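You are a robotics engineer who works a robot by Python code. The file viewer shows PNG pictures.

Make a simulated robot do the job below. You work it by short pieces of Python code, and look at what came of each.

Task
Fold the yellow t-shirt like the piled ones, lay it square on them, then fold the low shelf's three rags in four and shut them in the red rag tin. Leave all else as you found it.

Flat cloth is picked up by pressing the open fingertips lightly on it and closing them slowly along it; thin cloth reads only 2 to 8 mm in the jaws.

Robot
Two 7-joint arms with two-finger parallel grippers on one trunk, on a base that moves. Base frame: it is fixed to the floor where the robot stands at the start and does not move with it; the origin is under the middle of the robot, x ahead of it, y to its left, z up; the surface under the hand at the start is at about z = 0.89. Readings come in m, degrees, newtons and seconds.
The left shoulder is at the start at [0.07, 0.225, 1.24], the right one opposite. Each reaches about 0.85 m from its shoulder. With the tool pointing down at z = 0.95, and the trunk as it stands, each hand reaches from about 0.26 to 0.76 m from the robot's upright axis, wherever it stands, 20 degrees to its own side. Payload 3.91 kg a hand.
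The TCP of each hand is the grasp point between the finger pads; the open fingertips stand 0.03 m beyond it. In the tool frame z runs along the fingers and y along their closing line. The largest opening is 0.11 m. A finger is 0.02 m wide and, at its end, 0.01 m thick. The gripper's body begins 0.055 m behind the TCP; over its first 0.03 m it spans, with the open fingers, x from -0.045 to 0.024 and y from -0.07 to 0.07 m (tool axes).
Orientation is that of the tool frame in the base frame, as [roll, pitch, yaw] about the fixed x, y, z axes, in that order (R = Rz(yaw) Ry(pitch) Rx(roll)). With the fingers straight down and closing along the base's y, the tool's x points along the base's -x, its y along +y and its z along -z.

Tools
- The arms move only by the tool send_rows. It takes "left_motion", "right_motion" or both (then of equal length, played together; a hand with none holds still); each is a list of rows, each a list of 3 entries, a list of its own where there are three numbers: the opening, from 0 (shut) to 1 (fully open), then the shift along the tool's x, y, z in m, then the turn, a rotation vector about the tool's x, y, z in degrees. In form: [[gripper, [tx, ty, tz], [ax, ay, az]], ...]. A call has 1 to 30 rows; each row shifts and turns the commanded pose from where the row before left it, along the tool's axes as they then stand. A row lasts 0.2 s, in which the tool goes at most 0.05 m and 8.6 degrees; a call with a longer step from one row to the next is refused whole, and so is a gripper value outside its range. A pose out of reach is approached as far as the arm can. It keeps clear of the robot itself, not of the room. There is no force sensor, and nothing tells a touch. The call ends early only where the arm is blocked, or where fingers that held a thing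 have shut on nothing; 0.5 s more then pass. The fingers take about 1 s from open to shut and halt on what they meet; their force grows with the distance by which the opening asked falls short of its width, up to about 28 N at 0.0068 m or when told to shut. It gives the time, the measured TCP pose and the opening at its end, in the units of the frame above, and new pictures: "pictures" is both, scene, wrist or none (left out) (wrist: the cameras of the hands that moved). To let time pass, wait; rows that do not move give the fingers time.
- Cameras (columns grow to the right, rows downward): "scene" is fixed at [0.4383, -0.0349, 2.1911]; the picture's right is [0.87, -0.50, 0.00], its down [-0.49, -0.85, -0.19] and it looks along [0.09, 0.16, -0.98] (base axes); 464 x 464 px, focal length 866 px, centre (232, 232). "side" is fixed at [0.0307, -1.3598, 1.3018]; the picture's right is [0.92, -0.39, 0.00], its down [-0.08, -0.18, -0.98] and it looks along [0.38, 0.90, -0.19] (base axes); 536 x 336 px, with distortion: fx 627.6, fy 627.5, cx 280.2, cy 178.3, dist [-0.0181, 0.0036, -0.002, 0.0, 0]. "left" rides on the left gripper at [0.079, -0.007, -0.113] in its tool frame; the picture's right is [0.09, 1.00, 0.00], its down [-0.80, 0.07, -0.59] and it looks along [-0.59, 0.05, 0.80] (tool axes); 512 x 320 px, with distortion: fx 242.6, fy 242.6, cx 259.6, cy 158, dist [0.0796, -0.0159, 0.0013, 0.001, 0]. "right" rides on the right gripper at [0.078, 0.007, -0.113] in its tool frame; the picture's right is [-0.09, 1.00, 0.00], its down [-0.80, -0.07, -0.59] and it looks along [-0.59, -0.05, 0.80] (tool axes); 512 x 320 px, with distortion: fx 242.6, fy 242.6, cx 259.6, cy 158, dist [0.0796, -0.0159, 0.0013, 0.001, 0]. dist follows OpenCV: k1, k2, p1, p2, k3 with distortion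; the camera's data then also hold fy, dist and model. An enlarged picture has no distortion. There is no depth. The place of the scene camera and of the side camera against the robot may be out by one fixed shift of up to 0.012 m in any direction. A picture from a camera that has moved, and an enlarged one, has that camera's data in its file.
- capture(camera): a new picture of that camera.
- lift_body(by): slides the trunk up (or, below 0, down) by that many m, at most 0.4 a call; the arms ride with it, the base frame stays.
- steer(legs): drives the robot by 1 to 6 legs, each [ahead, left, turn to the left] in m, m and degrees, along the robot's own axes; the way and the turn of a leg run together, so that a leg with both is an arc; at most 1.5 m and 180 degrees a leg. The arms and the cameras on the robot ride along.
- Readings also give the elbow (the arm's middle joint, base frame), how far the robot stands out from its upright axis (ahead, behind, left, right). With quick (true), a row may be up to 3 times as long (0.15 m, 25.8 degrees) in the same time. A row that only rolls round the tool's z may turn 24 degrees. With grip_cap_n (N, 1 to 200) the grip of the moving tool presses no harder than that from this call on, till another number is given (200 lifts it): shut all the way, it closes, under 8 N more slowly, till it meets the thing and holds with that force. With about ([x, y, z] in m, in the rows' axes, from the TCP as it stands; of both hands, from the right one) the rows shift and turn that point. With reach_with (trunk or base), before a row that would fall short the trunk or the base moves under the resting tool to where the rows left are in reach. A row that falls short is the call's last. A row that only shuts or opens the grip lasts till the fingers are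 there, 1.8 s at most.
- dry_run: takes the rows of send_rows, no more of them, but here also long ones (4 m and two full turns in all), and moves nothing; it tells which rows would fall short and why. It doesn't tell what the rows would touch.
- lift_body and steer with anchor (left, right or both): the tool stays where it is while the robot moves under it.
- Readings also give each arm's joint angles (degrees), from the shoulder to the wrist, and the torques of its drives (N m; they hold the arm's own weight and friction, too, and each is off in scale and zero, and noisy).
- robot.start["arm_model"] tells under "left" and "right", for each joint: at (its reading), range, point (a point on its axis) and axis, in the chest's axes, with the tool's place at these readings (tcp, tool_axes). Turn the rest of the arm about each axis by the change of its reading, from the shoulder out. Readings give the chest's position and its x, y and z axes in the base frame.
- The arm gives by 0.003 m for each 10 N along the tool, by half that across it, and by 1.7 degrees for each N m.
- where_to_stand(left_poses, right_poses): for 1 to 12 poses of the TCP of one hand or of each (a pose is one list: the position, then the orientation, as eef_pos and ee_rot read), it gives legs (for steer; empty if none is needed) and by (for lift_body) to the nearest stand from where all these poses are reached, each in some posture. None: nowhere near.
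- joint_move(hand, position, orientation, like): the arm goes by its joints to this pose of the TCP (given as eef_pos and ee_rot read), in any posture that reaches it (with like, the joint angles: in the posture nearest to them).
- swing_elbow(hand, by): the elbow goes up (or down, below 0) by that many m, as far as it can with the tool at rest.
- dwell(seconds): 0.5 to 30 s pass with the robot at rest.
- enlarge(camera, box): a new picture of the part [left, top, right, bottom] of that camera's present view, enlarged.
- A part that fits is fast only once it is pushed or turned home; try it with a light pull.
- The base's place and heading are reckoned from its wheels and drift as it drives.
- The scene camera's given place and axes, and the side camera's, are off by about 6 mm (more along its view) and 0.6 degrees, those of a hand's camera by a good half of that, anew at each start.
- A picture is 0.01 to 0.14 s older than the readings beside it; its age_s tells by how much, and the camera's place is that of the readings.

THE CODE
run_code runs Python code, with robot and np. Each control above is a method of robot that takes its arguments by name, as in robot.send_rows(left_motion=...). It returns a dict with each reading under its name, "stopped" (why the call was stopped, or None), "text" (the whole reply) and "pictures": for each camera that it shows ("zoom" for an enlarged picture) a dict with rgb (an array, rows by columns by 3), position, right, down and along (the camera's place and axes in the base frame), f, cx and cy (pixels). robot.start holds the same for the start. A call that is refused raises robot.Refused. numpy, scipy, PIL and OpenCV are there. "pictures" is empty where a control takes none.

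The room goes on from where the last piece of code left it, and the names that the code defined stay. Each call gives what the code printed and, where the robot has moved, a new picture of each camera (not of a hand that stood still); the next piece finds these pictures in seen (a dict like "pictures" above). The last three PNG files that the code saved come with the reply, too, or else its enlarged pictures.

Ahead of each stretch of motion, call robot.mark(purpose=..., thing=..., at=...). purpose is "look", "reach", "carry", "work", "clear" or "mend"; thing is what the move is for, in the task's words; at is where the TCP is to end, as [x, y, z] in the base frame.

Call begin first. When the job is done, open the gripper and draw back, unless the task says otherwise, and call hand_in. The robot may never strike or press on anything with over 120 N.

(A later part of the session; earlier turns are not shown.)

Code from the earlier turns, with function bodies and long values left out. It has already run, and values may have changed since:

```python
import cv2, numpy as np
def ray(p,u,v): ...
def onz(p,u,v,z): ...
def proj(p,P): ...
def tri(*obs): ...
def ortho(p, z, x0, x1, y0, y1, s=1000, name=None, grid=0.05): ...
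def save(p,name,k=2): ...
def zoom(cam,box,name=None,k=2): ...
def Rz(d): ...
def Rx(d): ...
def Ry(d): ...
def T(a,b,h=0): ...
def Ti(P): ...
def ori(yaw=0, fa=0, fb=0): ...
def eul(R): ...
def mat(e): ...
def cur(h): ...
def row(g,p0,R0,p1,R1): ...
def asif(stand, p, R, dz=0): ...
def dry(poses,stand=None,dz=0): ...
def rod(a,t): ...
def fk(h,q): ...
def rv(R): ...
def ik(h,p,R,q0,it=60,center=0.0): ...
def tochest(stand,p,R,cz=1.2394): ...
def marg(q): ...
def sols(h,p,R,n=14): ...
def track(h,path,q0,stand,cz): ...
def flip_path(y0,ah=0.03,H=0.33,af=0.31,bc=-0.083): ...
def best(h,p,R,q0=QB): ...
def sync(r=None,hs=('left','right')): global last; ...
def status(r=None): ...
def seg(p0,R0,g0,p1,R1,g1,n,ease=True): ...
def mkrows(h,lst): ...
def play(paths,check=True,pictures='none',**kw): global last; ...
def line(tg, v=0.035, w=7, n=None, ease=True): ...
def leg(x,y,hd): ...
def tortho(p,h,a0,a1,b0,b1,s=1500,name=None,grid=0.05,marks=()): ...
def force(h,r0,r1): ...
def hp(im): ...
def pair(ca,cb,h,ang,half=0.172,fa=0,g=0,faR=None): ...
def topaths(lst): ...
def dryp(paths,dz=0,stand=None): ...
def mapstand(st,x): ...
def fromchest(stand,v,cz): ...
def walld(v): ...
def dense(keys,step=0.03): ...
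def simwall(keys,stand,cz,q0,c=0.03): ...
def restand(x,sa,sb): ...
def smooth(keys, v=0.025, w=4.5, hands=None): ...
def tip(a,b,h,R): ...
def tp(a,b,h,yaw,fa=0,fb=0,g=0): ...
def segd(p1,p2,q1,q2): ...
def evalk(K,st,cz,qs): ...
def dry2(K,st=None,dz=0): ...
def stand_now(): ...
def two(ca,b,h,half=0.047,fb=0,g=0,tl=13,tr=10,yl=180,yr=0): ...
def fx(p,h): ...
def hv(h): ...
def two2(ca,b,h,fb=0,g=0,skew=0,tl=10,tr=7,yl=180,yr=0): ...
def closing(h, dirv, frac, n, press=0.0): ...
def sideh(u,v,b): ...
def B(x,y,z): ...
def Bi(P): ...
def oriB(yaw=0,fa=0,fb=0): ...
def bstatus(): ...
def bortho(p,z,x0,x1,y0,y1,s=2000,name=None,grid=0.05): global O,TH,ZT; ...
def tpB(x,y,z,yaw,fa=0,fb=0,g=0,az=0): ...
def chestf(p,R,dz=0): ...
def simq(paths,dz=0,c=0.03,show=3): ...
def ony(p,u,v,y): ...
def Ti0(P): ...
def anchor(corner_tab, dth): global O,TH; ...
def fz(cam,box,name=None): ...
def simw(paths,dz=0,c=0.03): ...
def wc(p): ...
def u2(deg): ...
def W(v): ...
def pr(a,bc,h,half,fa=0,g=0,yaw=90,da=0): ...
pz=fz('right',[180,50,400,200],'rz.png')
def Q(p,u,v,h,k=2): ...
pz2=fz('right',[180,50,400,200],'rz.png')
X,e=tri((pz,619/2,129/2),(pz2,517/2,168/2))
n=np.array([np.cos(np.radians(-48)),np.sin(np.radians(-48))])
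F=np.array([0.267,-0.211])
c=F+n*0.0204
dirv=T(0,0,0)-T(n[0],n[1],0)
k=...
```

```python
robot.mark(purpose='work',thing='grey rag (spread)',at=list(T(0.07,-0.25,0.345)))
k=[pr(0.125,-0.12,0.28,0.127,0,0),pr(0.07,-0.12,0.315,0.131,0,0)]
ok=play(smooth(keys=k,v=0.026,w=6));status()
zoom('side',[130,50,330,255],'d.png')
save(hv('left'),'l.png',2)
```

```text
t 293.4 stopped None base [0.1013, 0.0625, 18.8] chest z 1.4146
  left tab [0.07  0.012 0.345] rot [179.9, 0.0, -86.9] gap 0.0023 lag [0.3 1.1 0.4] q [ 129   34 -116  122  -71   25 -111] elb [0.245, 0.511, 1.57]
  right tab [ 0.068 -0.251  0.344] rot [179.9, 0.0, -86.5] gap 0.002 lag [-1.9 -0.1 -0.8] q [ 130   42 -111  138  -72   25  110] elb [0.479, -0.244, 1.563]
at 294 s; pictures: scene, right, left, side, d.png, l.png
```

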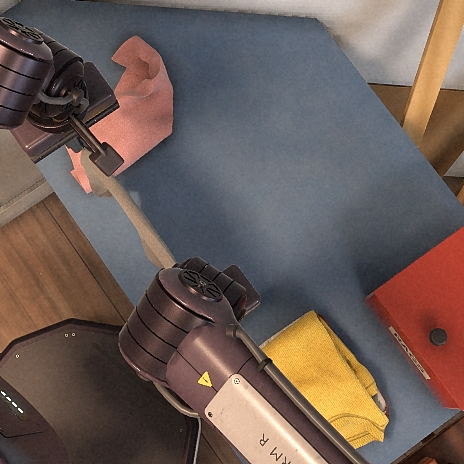

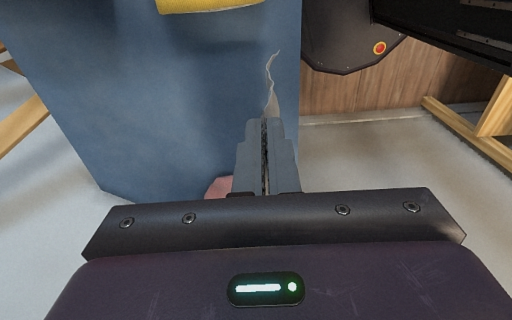

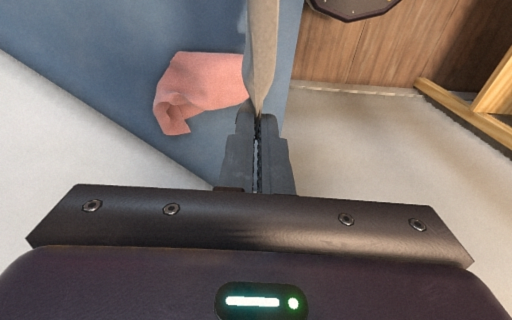

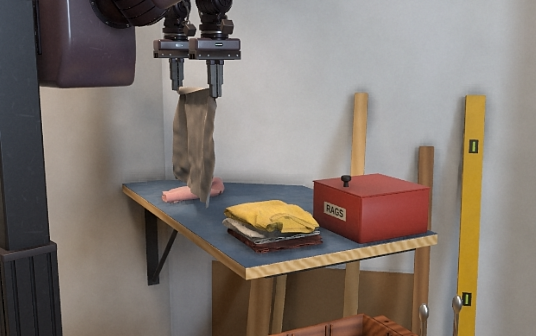

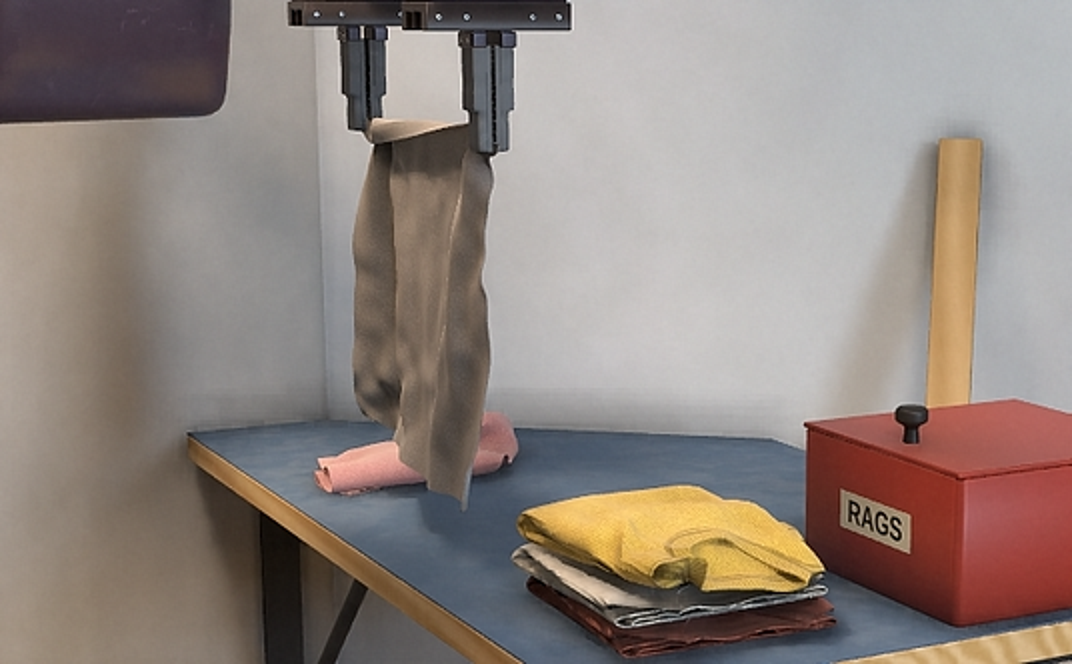

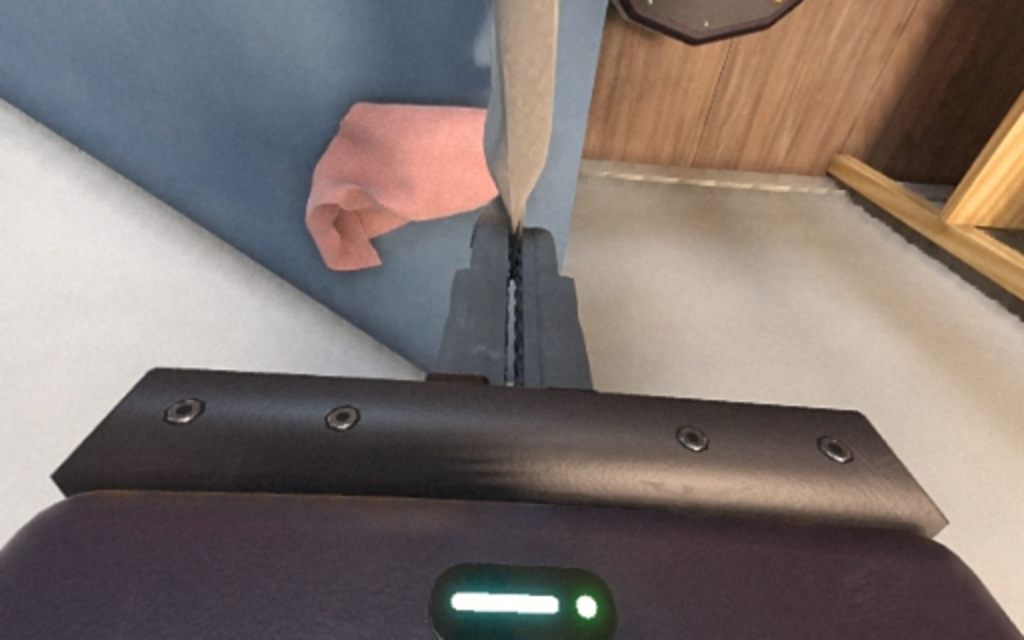

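```python
for yaw in (180,):
  for bl in (0.0,0.02,0.04):
    for fb in (0,-15):
        K=[{'right':tp(0.15,-0.26,0.1,yaw,0,0)},{'right':tp(0.15,-0.26,0.002,yaw,0,0)},{'right':tp(0.15,-0.12,0.14,yaw,0,0)},{'right':tp(0.15,bl,0.015,yaw,0,fb)}]
        for x in K:x['left']=tp(0.15,0.2,0.25,90,0,0)
        print(yaw,bl,fb,dry2(K)[:260])
```

```text
180 0.0 0 every row is in reach
180 0.0 -15 right hand would fall short: row 4 (row 4: the arm would meet the robot's body; short by 0.043 m and 4.0 degrees; no clear posture reaches the last pose from here; it does with the base 0.071 m ahead and 0.071 to the left; it does with the tool turned by [15.0
180 0.02 0 every row is in reach
180 0.02 -15 right hand would fall short: row 4 (row 4: the arm would meet the robot's body; short by 0.059 m and 5.0 degrees; no clear posture reaches the last pose from here; it does with the base 0.0 m ahead and 0.1 to the left; it does with the tool turned by [30.0, 2.
180 0.04 0 right hand would fall short: row 4 (row 4: the arm would meet the robot's body; short by 0.018 m and 0.0 degrees; no clear posture reaches the last pose from here; it does with the base 0.071 m ahead and 0.071 to the left; it does with the tool turned by [15.0
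180 0.04 -15 right hand would fall short: row 4 (row 4: the arm would meet the robot's body; short by 0.073 m and 5.0 degrees; no clear posture reaches the last pose from here; it does with the base 0.141 m ahead and 0.141 to the left; it does with the tool turned by [30.0
at 296 s; pictures: scene, side
```

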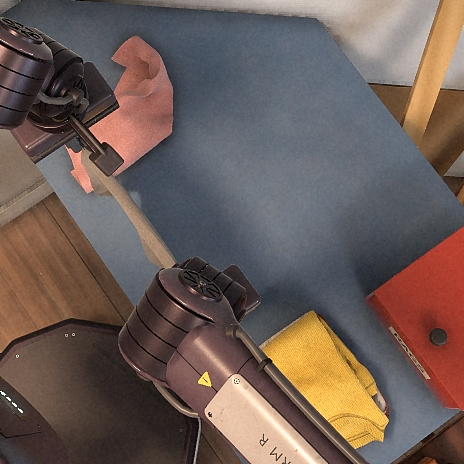

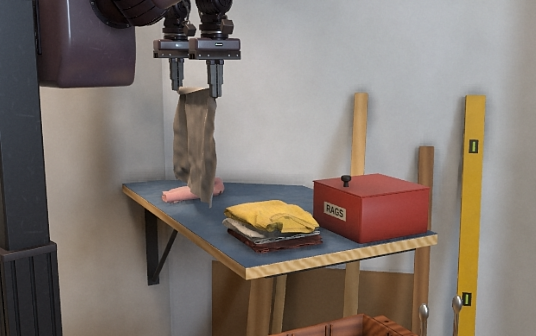

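```python
robot.mark(purpose='work',thing='grey rag (lay flat)',at=list(T(0.31,-0.254,0.11)))
bc=-0.122;hh=0.132
k=[pr(0.078,bc,0.298,hh),pr(0.11,bc,0.272,hh),pr(0.17,bc,0.218,hh),pr(0.245,bc,0.145,hh,-3),pr(0.315,bc,0.078,hh,-6)]
ok=play(smooth(keys=k,v=0.024,w=6));status()
zoom('side',[130,130,330,255],'d.png')
ps=fz('scene',[100,100,360,360],'s.png')
tortho(ps,0.002,0.0,0.40,-0.34,0.10,1800,'o.png');
```

```text
DRY: left hand would fall short: row 15, 16 (row 15: joint 3 at its end (1 is at the shoulder); short by 0.019 m and 1.0 degrees; another posture of the arm reaches the last pose; with reach_with the robot looks for a place from which the rows are in reach)
t 293.4 stopped None base [0.1013, 0.0625, 18.8] chest z 1.4146
  left tab [0.07  0.012 0.345] rot [179.9, 0.0, -86.9] gap 0.0023 lag [0.3 1.1 0.4] q [ 129   34 -116  122  -71   25 -111] elb [0.245, 0.511, 1.57]
  right tab [ 0.068 -0.251  0.344] rot [179.9, 0.0, -86.5] gap 0.002 lag [-1.9 -0.1 -0.8] q [ 130   42 -111  138  -72   25  110] elb [0.479, -0.244, 1.563]
at 296 s; pictures: scene, side, d.png, s.png, o.png
```

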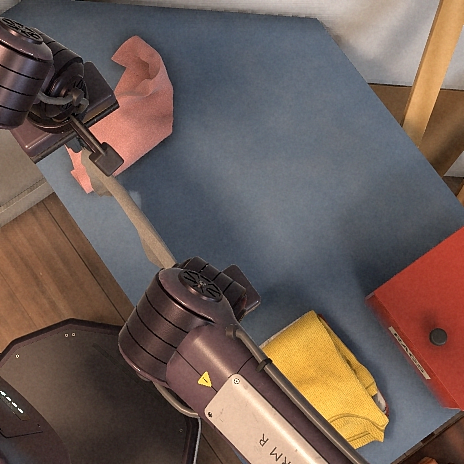

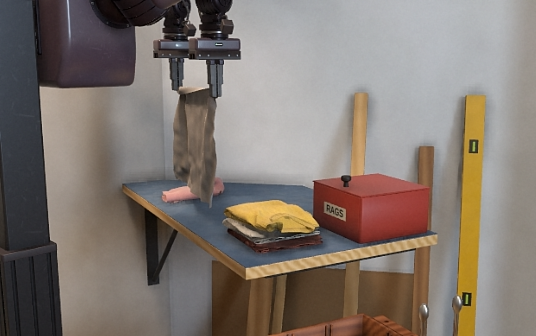

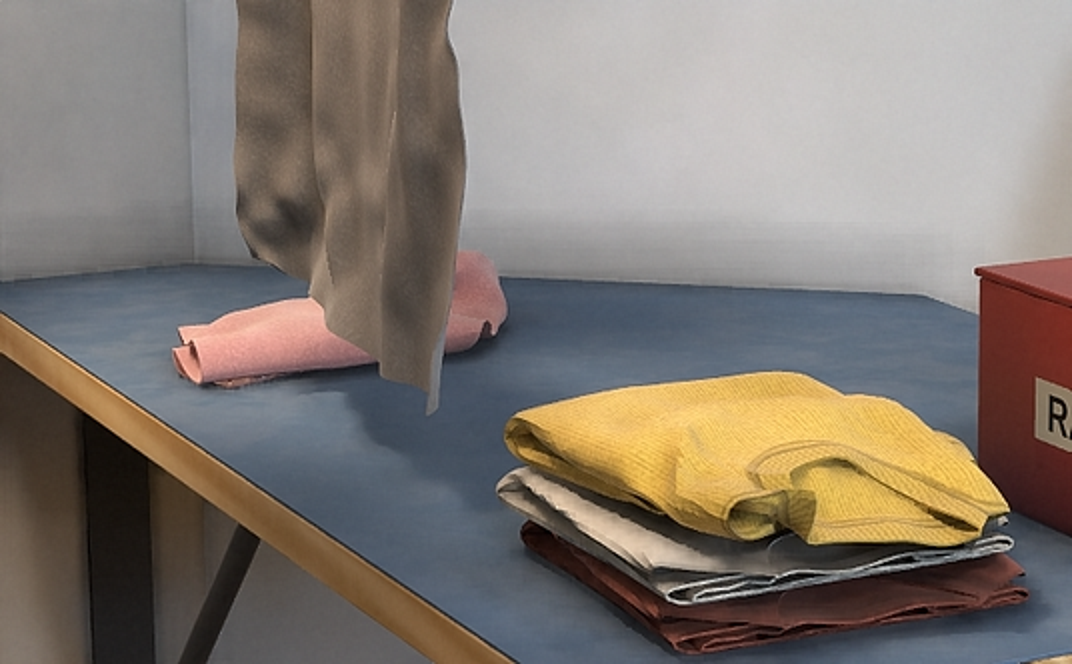

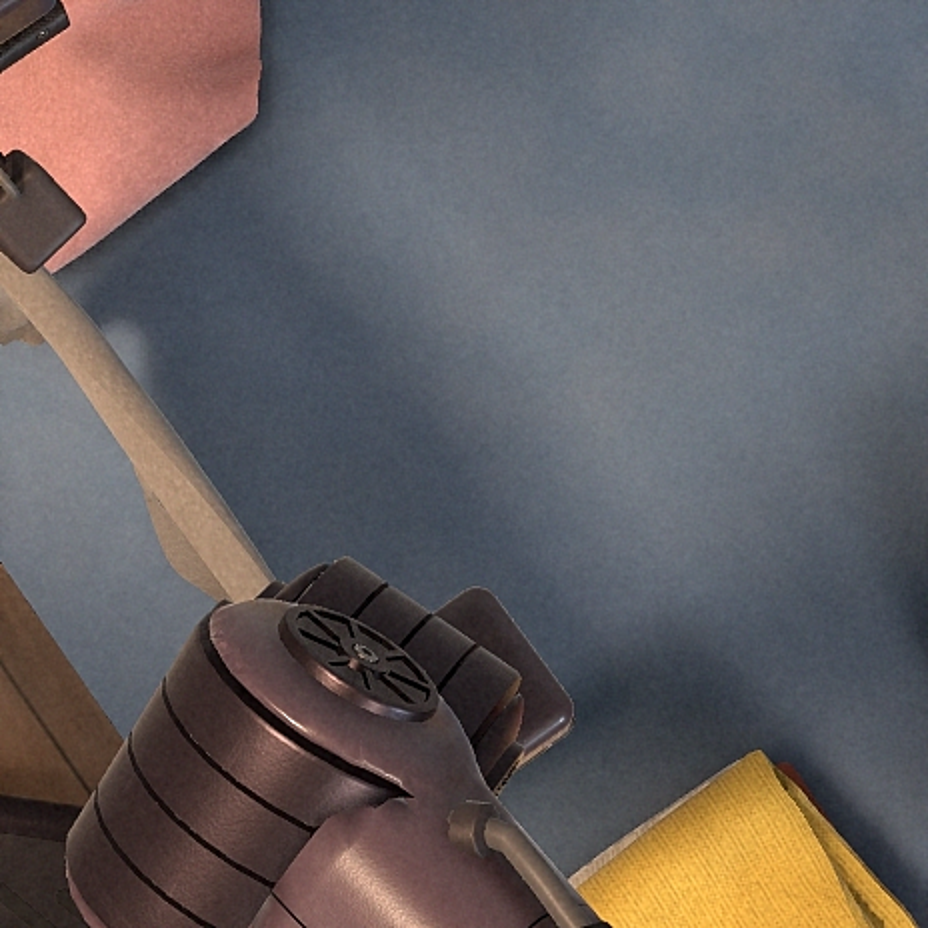

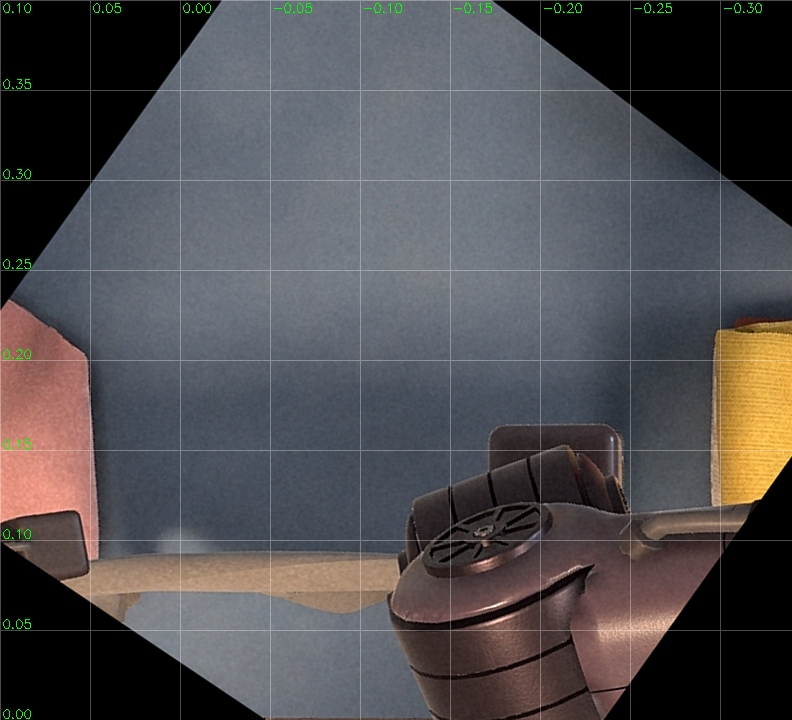

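```python
k=[pr(0.078,bc,0.298,hh),pr(0.11,bc,0.272,hh),pr(0.17,bc,0.218,hh),pr(0.245,bc,0.145,hh,1),pr(0.315,bc,0.078,hh,4)]
ok=play(smooth(keys=k,v=0.024,w=6));status()
zoom('side',[130,130,330,255],'d.png')
ps=fz('scene',[100,100,360,360],'s.png')
tortho(ps,0.002,0.0,0.40,-0.34,0.10,1800,'o.png');
```

```text
t 300.2 stopped None base [0.1013, 0.0625, 18.8] chest z 1.4165
  left tab [0.314 0.008 0.107] rot [-176.1, -0.2, -86.9] gap 0.0023 lag [ 0.8 -1.6 -1. ] q [  84   -6 -130   36  -56   24 -143] elb [0.393, 0.35, 1.375]
  right tab [ 0.311 -0.255  0.107] rot [-176.4, 0.0, -86.7] gap 0.002 lag [-2.  -0.6 -0.8] q [  93   27 -127   77  -54    7   68] elb [0.544, -0.154, 1.418]
at 300 s; pictures: scene, right, left, side, d.png, s.png, o.png
```

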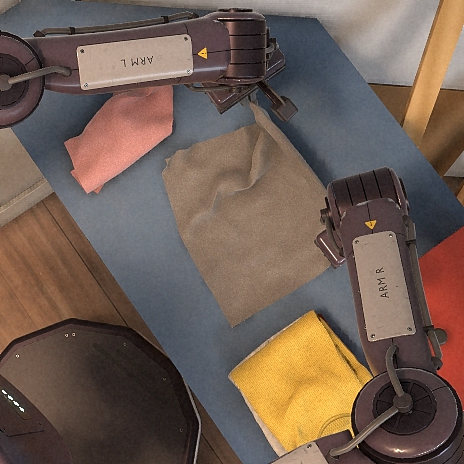

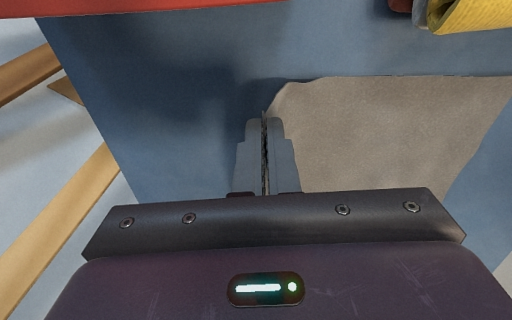

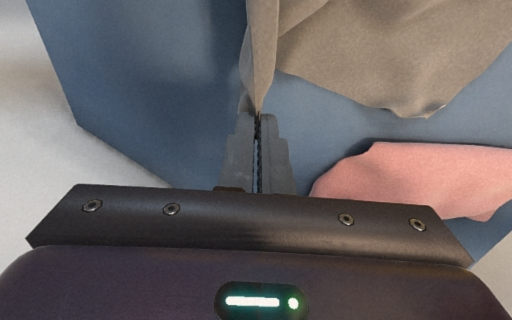

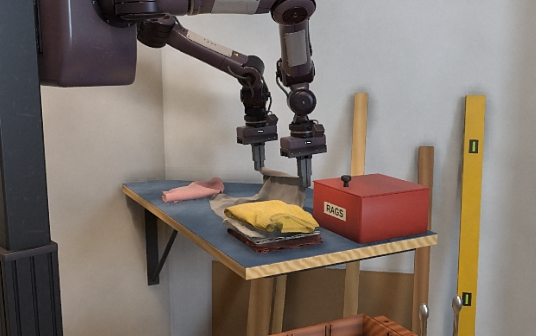

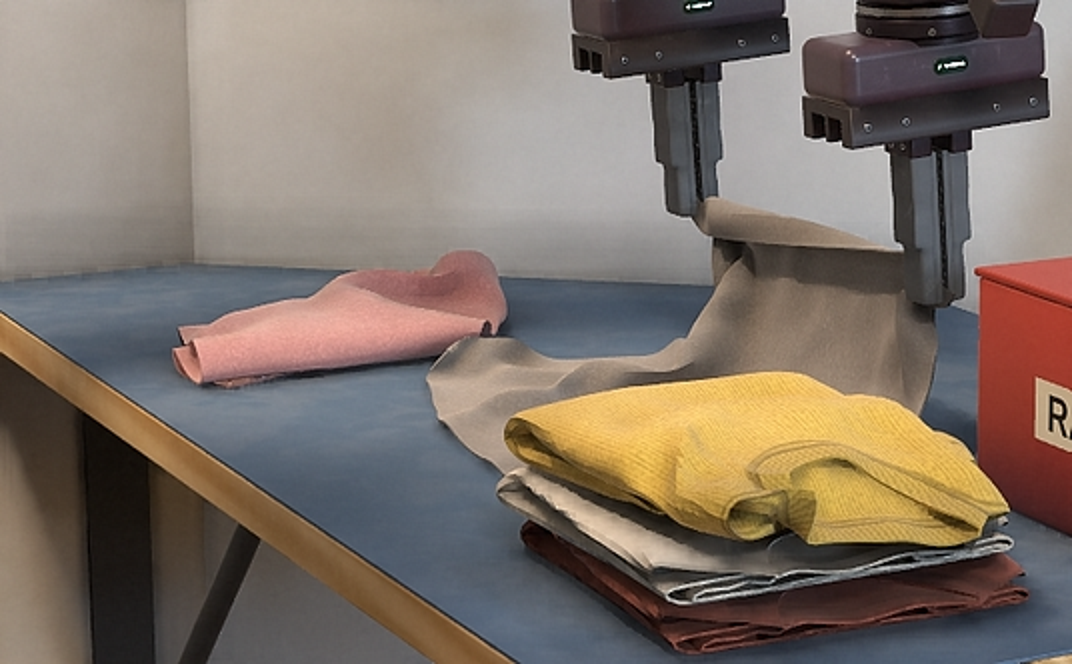

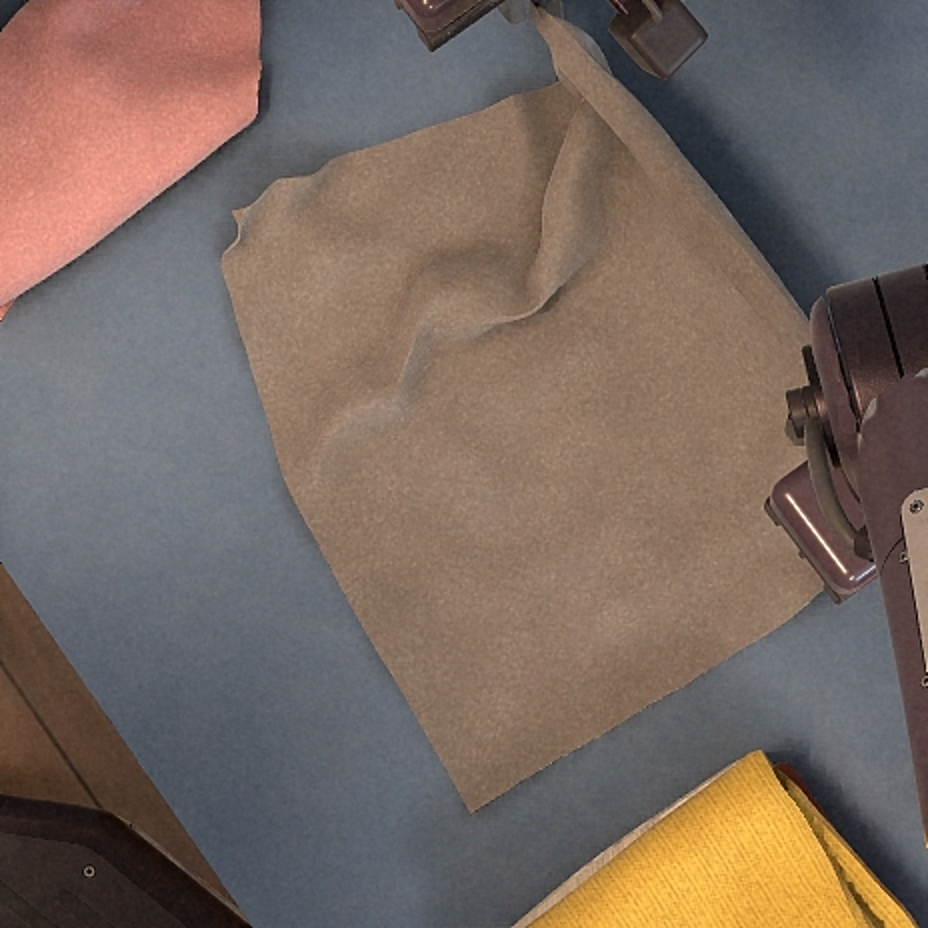

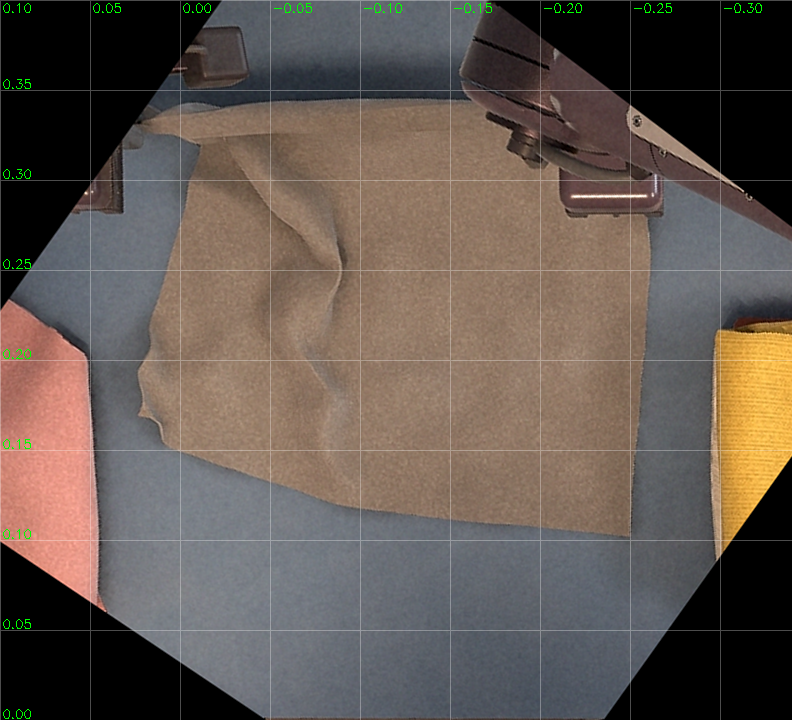

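```python
zoom('side',[240,155,300,205],'d.png')
fz('scene',[225,75,315,165],'s.png')
fz('left',[190,0,350,140],'l.png');
```

```text
at 300 s; pictures: d.png, s.png, l.png
```

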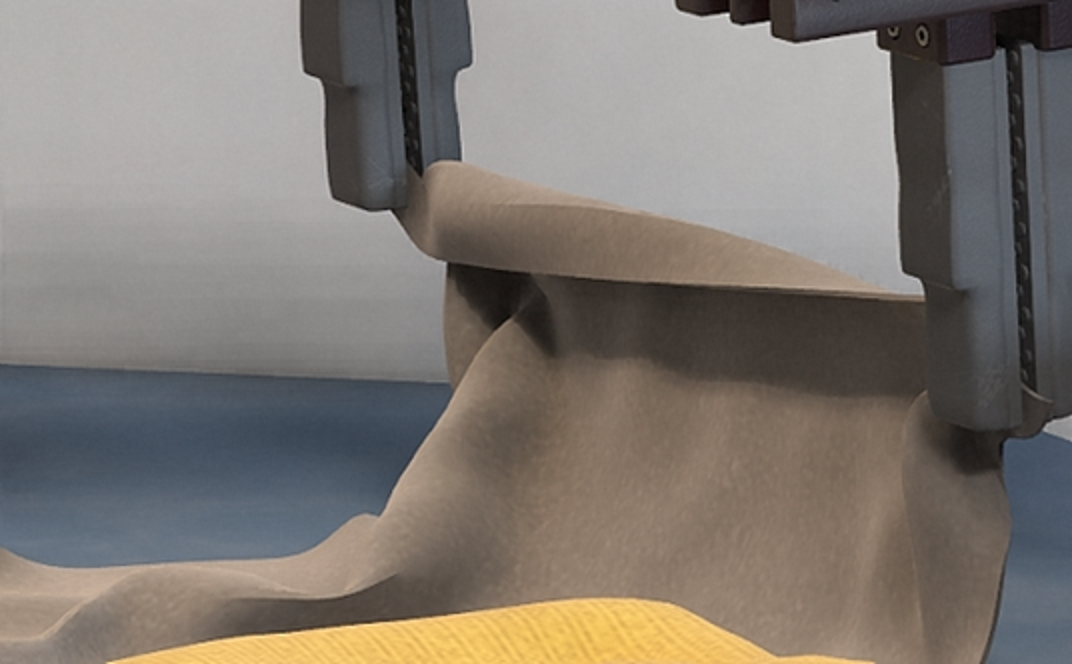

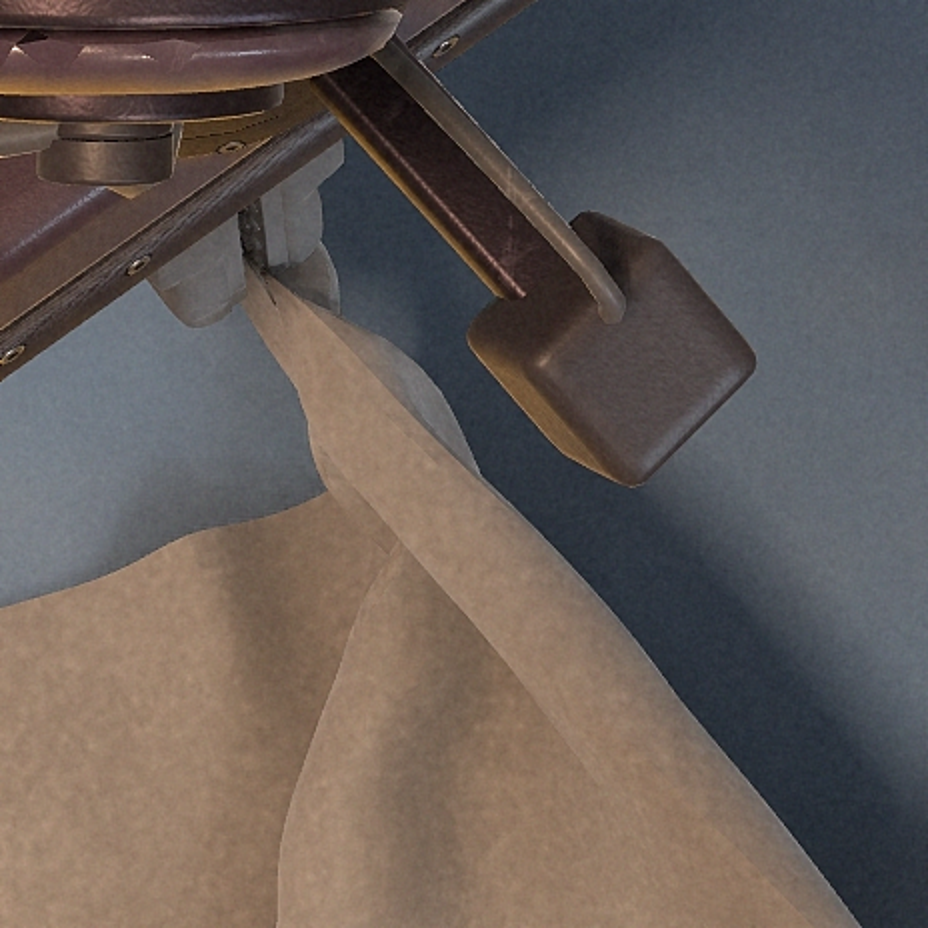

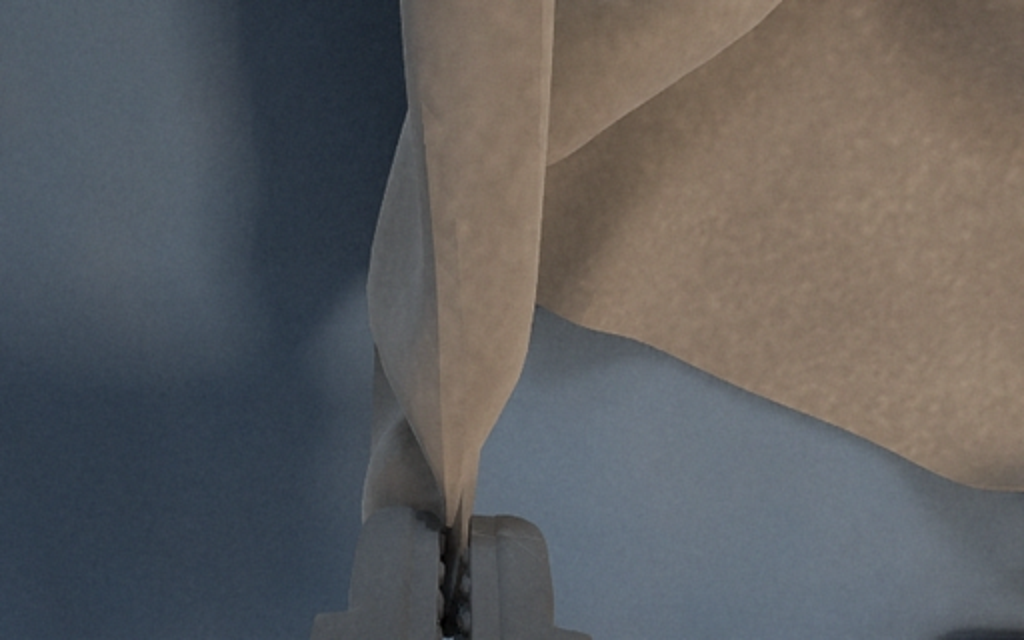

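```python
robot.mark(purpose='work',thing='grey rag (lay flat)',at=list(T(0.372,-0.254,0.04)))
k=[{'left':tp(0.345,0.010,0.04,90,7),'right':tp(0.347,-0.254,0.042,90,4)},{'left':tp(0.365,0.010,0.012,90,10),'right':tp(0.372,-0.254,0.016,90,4)}]
P=smooth(keys=k,v=0.02,w=6);simw(P)
ok=play(P);status()
if ok:
    robot.mark(purpose='reach',thing='grey rag corner',at=list(T(0.36,0.0,0.09)))
    k=[{'left':tp(0.374,0.010,0.013,90,10,0,0.25)},{'left':tp(0.372,0.010,0.04,90,10,0,0.36)},{'left':tp(0.36,0.005,0.062,90,10,0,0.38)}]
    ok=play(smooth(k,v=0.018));status()
zoom('side',[200,140,330,225],'d.png')
pl1=fz('left',[170,30,390,180],'l.png');
```

```text
left err 0.023 marg 0 elbow-wall 0.328 wrist-wall 0.147 cam-wall 0.227 [  66.  -18. -147.    2.  -42.   38. -139.]
right err 0.000 marg 20 elbow-wall 0.584 wrist-wall 0.336 cam-wall 0.412 [  80.   15. -127.   45.  -51.   15.   56.]
DRY: left hand would fall short: row 3, 4, 5 (row 3: joint 3 at its end (1 is at the shoulder); short by 0.007 m and 0.0 degrees; the last pose is in reach with the trunk moved by -0.05 m; with reach_with the robot looks for a place from which the rows are in reach)
t 300.2 stopped None base [0.1013, 0.0625, 18.8] chest z 1.4165
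  left tab [0.314 0.008 0.107] rot [-176.1, -0.2, -86.9] gap 0.0023 lag [ 0.8 -1.6 -1. ] q [  84   -6 -130   36  -56   24 -143] elb [0.393, 0.35, 1.375]
  right tab [ 0.311 -0.255  0.107] rot [-176.4, 0.0, -86.7] gap 0.002 lag [-2.  -0.6 -0.8] q [  93   27 -127   77  -54    7   68] elb [0.544, -0.154, 1.418]
at 300 s; pictures: scene, side, d.png, l.png
```

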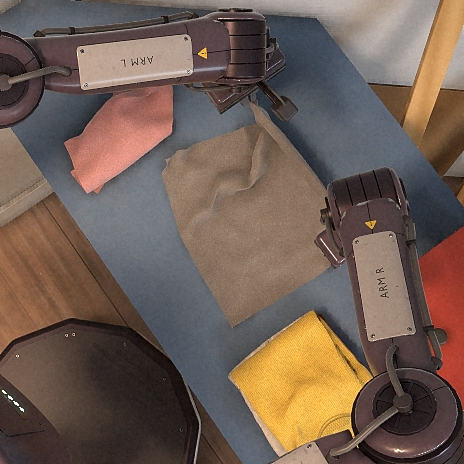

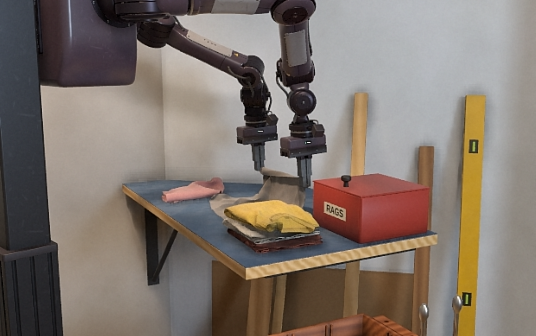

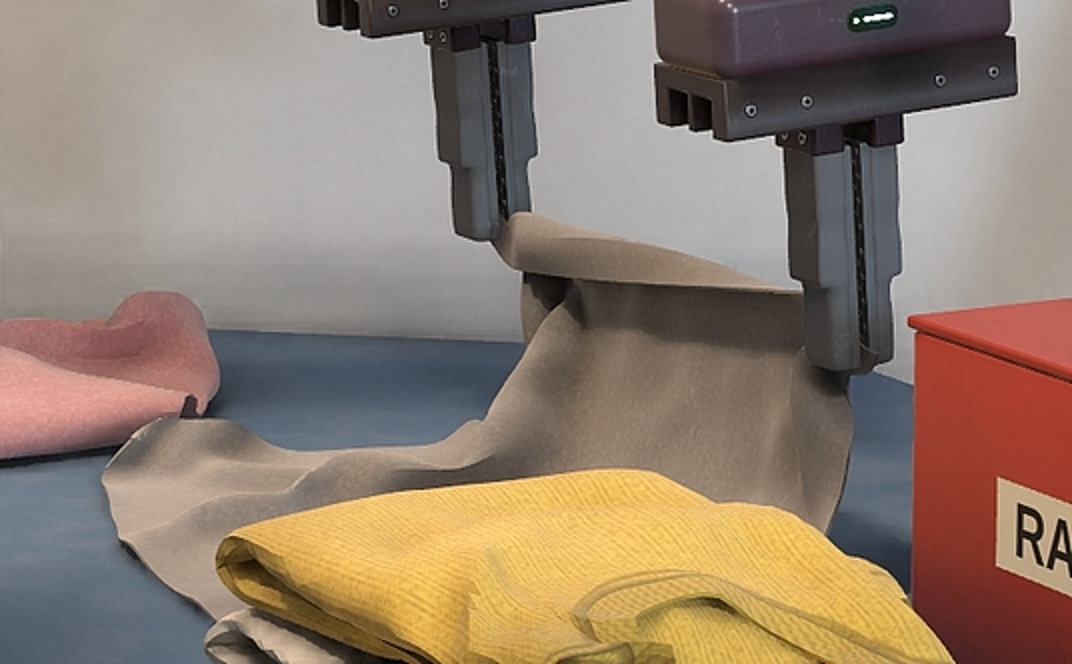

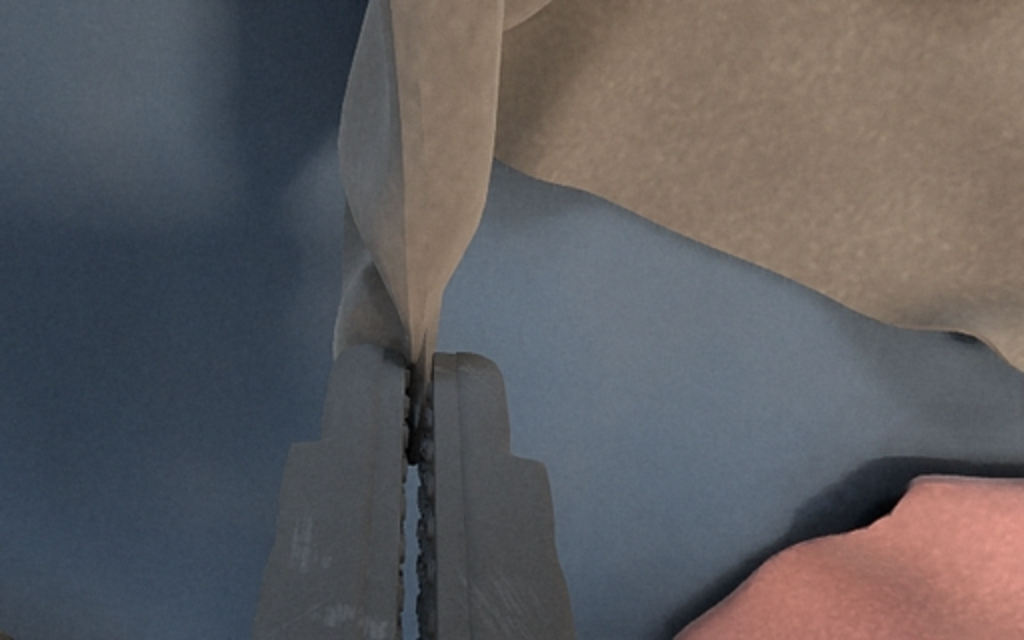

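```python
robot.mark(purpose='work',thing='grey rag (lay flat)',at=list(T(0.375,-0.254,0.04)))
k=[{'left':tp(0.342,0.012,0.045,90,14),'right':tp(0.347,-0.254,0.044,90,6)},{'left':tp(0.362,0.014,0.016,90,24),'right':tp(0.375,-0.254,0.014,90,6)}]
P=smooth(keys=k,v=0.02,w=5);simw(P)
ok=play(P);status()
if ok:
    robot.mark(purpose='clear',thing='grey rag',at=list(T(0.3,-0.254,0.12)))
    k=[{'left':tp(0.372,0.014,0.02,90,24,0,0.25),'right':tp(0.388,-0.254,0.014,90,6,0,0.25)},
       {'left':tp(0.366,0.016,0.052,90,22,0,0.36),'right':tp(0.388,-0.254,0.045,90,6,0,0.36)},
       {'left':tp(0.30,0.02,0.085,90,10,0,0.38),'right':tp(0.30,-0.25,0.085,90,3,0,0.38)},
       {'left':tp(0.20,0.02,0.075,90,0,0,0.38),'right':tp(0.16,-0.245,0.075,90,0,0,0.38)}]
    P=smooth(k,v=0.026);simw(P)
    ok=play(P);status()
zoom('side',[150,140,330,245],'d.png')
ps=fz('scene',[100,80,380,360],'s.png')
tortho(ps,0.002,0.0,0.45,-0.34,0.10,1800,'o.png');
```

```text
left err 0.000 marg 17 elbow-wall 0.292 wrist-wall 0.159 cam-wall 0.247 [  75.    0. -126.   39.  -35.    2. -143.]
right err 0.000 marg 20 elbow-wall 0.587 wrist-wall 0.337 cam-wall 0.413 [  80.   16. -126.   47.  -50.   12.   57.]
t 301.9 stopped None base [0.1013, 0.0625, 18.8] chest z 1.4142
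  left tab [0.35  0.013 0.042] rot [-156.1, -0.4, -87.2] gap 0.0023 lag [-0.1 -1.4 -1.4] q [  77    0 -128   42  -34    2 -140] elb [0.378, 0.379, 1.334]
  right tab [ 0.37  -0.252  0.043] rot [-174.1, 0.0, -86.3] gap 0.002 lag [-1.6  1.6 -0.9] q [  81   17 -126   50  -50   12   57] elb [0.538, -0.103, 1.355]
left err 0.000 marg 19 elbow-wall 0.212 wrist-wall 0.153 cam-wall 0.242 [  89.   16. -120.   75.  -60.    6. -134.]
right err 0.000 marg 20 elbow-wall 0.580 wrist-wall 0.328 cam-wall 0.405 [  88.   36. -118.  104.  -62.   -9.   83.]
t 305.4 stopped None base [0.1013, 0.0625, 18.8] chest z 1.4161
  left tab [0.2   0.019 0.105] rot [179.9, 0.1, -87.2] gap 0.0402 lag [-0.4 -0.5  0.2] q [  92   14 -125   76  -56    9 -131] elb [0.36, 0.447, 1.414]
  right tab [ 0.16  -0.245  0.105] rot [-179.7, 0.0, -86.6] gap 0.0402 lag [-0.1 -0.   0.2] q [  88   36 -118  105  -62  -10   82] elb [0.535, -0.201, 1.398]
at 305 s; pictures: scene, right, left, side, d.png, s.png, o.png
```

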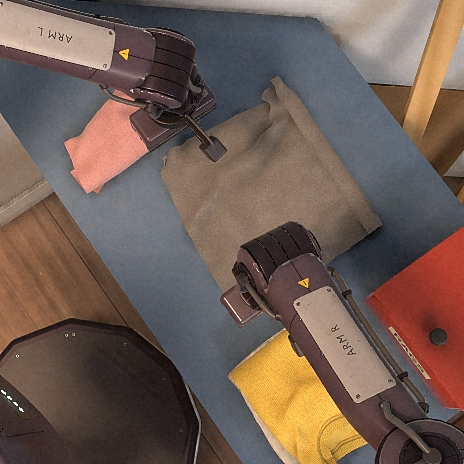

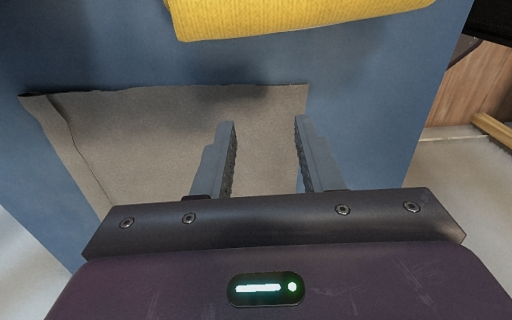

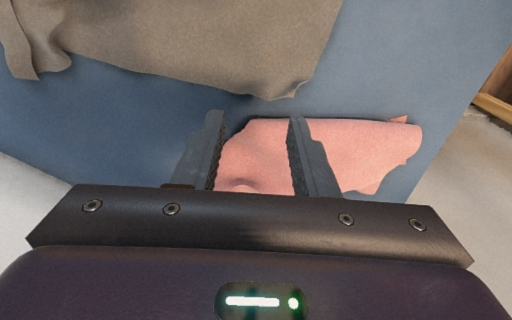

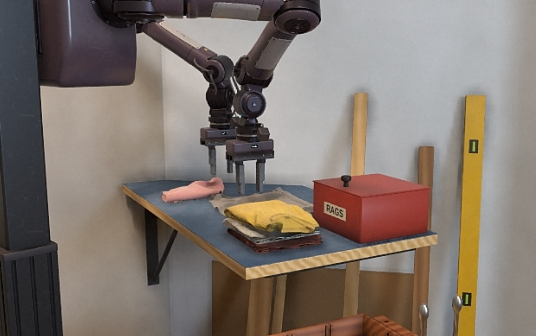

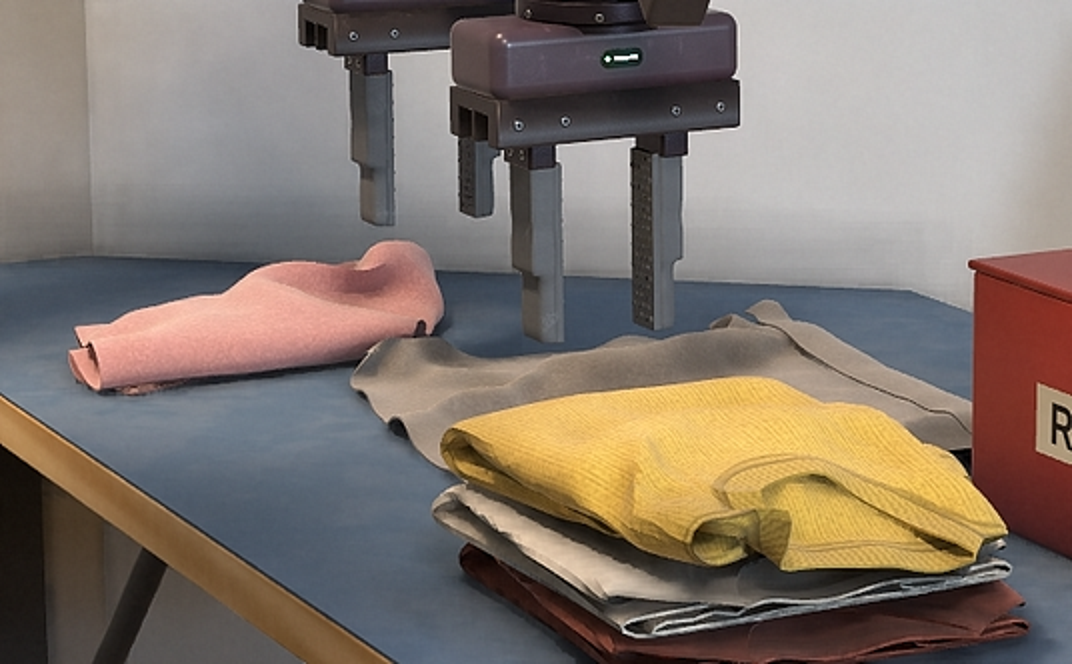

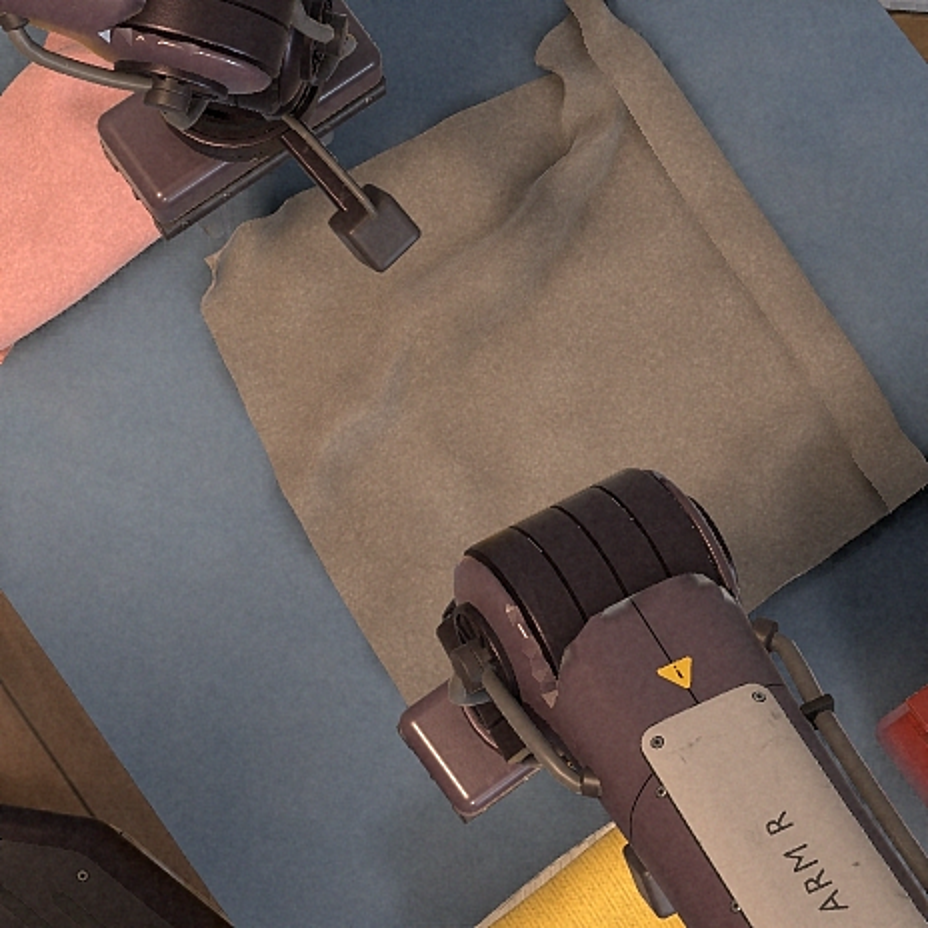

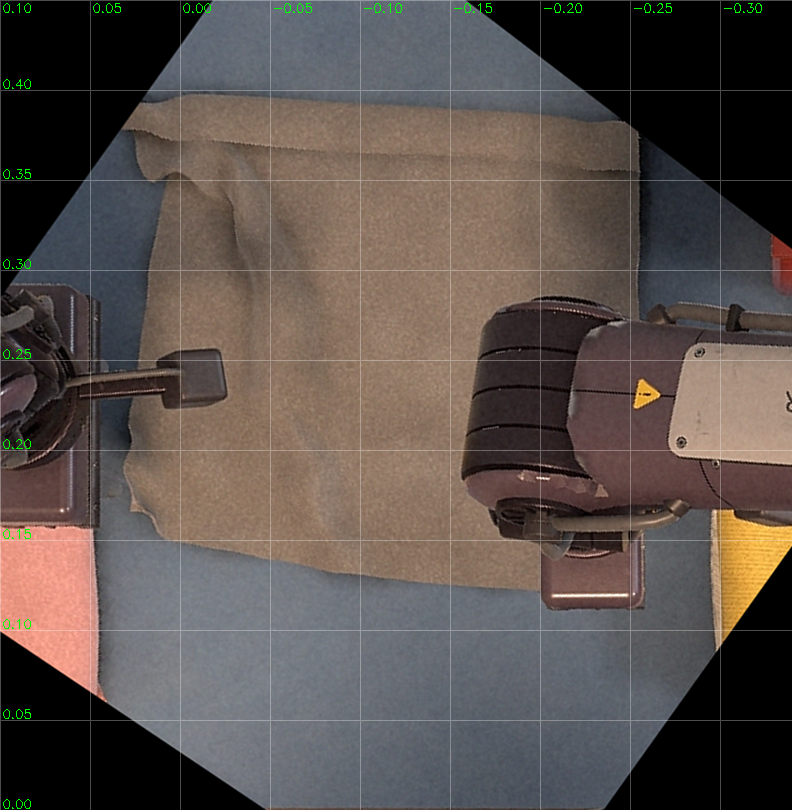

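```python
pl1=fz('left',[220,45,350,135],'l.png');pr1=fz('right',[240,50,370,140],'r.png')
print(pl1['rgb'].shape)
```

```text
(320, 512, 3)
at 305 s; pictures: l.png, r.png
```

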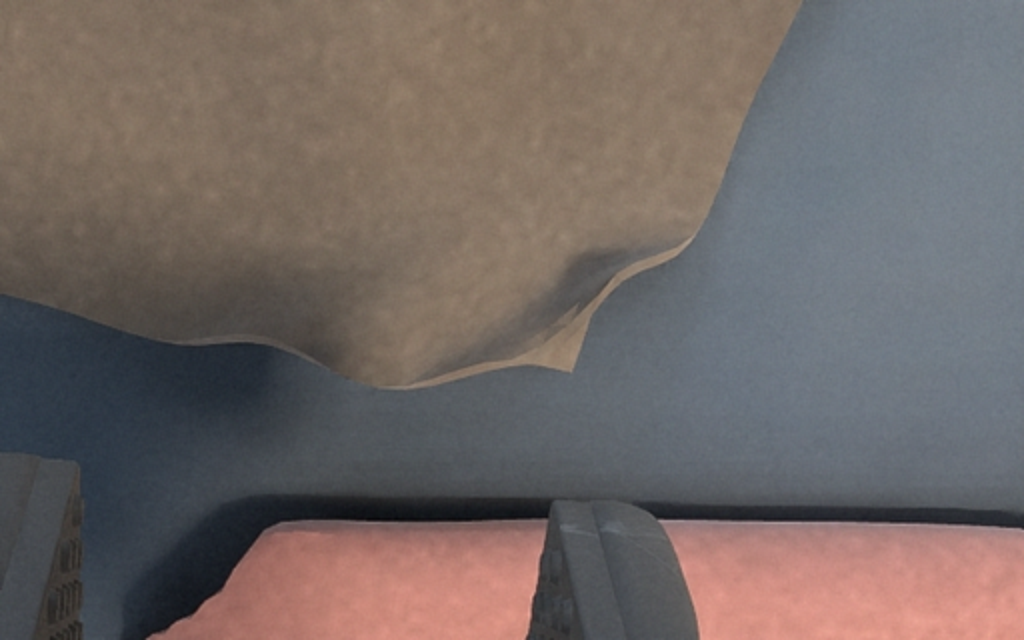

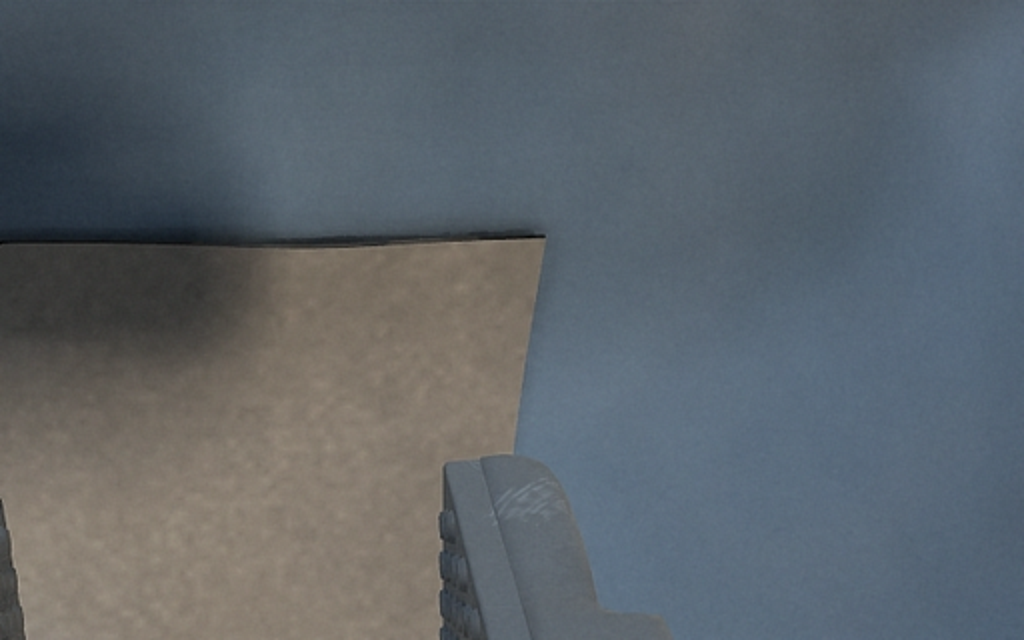

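```python
print('R',Q(pr1,546,238,0.002),Q(pr1,516,450,0.002),Q(pr1,100,243,0.002))
for h in (0.002,0.01,0.02):print('L',h,Q(pl1,573,372,h),Q(pl1,695,235,h),Q(pl1,390,388,h),Q(pl1,800,3,h),Q(pl1,5,297,h))
X,e=tri((pl1,573/2,372/2),(ps,206/2,258/2));print(np.round(Ti(X),4),e)
```

```text
R [ 0.12  -0.247  0.002] [ 0.123 -0.219  0.002] [ 0.175 -0.251  0.002]
L 0.002 [0.165 0.029 0.002] [0.153 0.01  0.002] [0.188 0.033 0.002] [ 0.146 -0.018  0.002] [0.238 0.025 0.002]
L 0.01 [0.166 0.025 0.01 ] [0.155 0.007 0.01 ] [0.189 0.029 0.01 ] [ 0.148 -0.019  0.01 ] [0.237 0.021 0.01 ]
L 0.02 [0.168 0.021 0.02 ] [0.157 0.004 0.02 ] [0.19  0.025 0.02 ] [ 0.151 -0.021  0.02 ] [0.235 0.018 0.02 ]
[0.166 0.025 0.011] [0.0002, 0.0002]
at 305 s; pictures: none, as the robot has not moved
```

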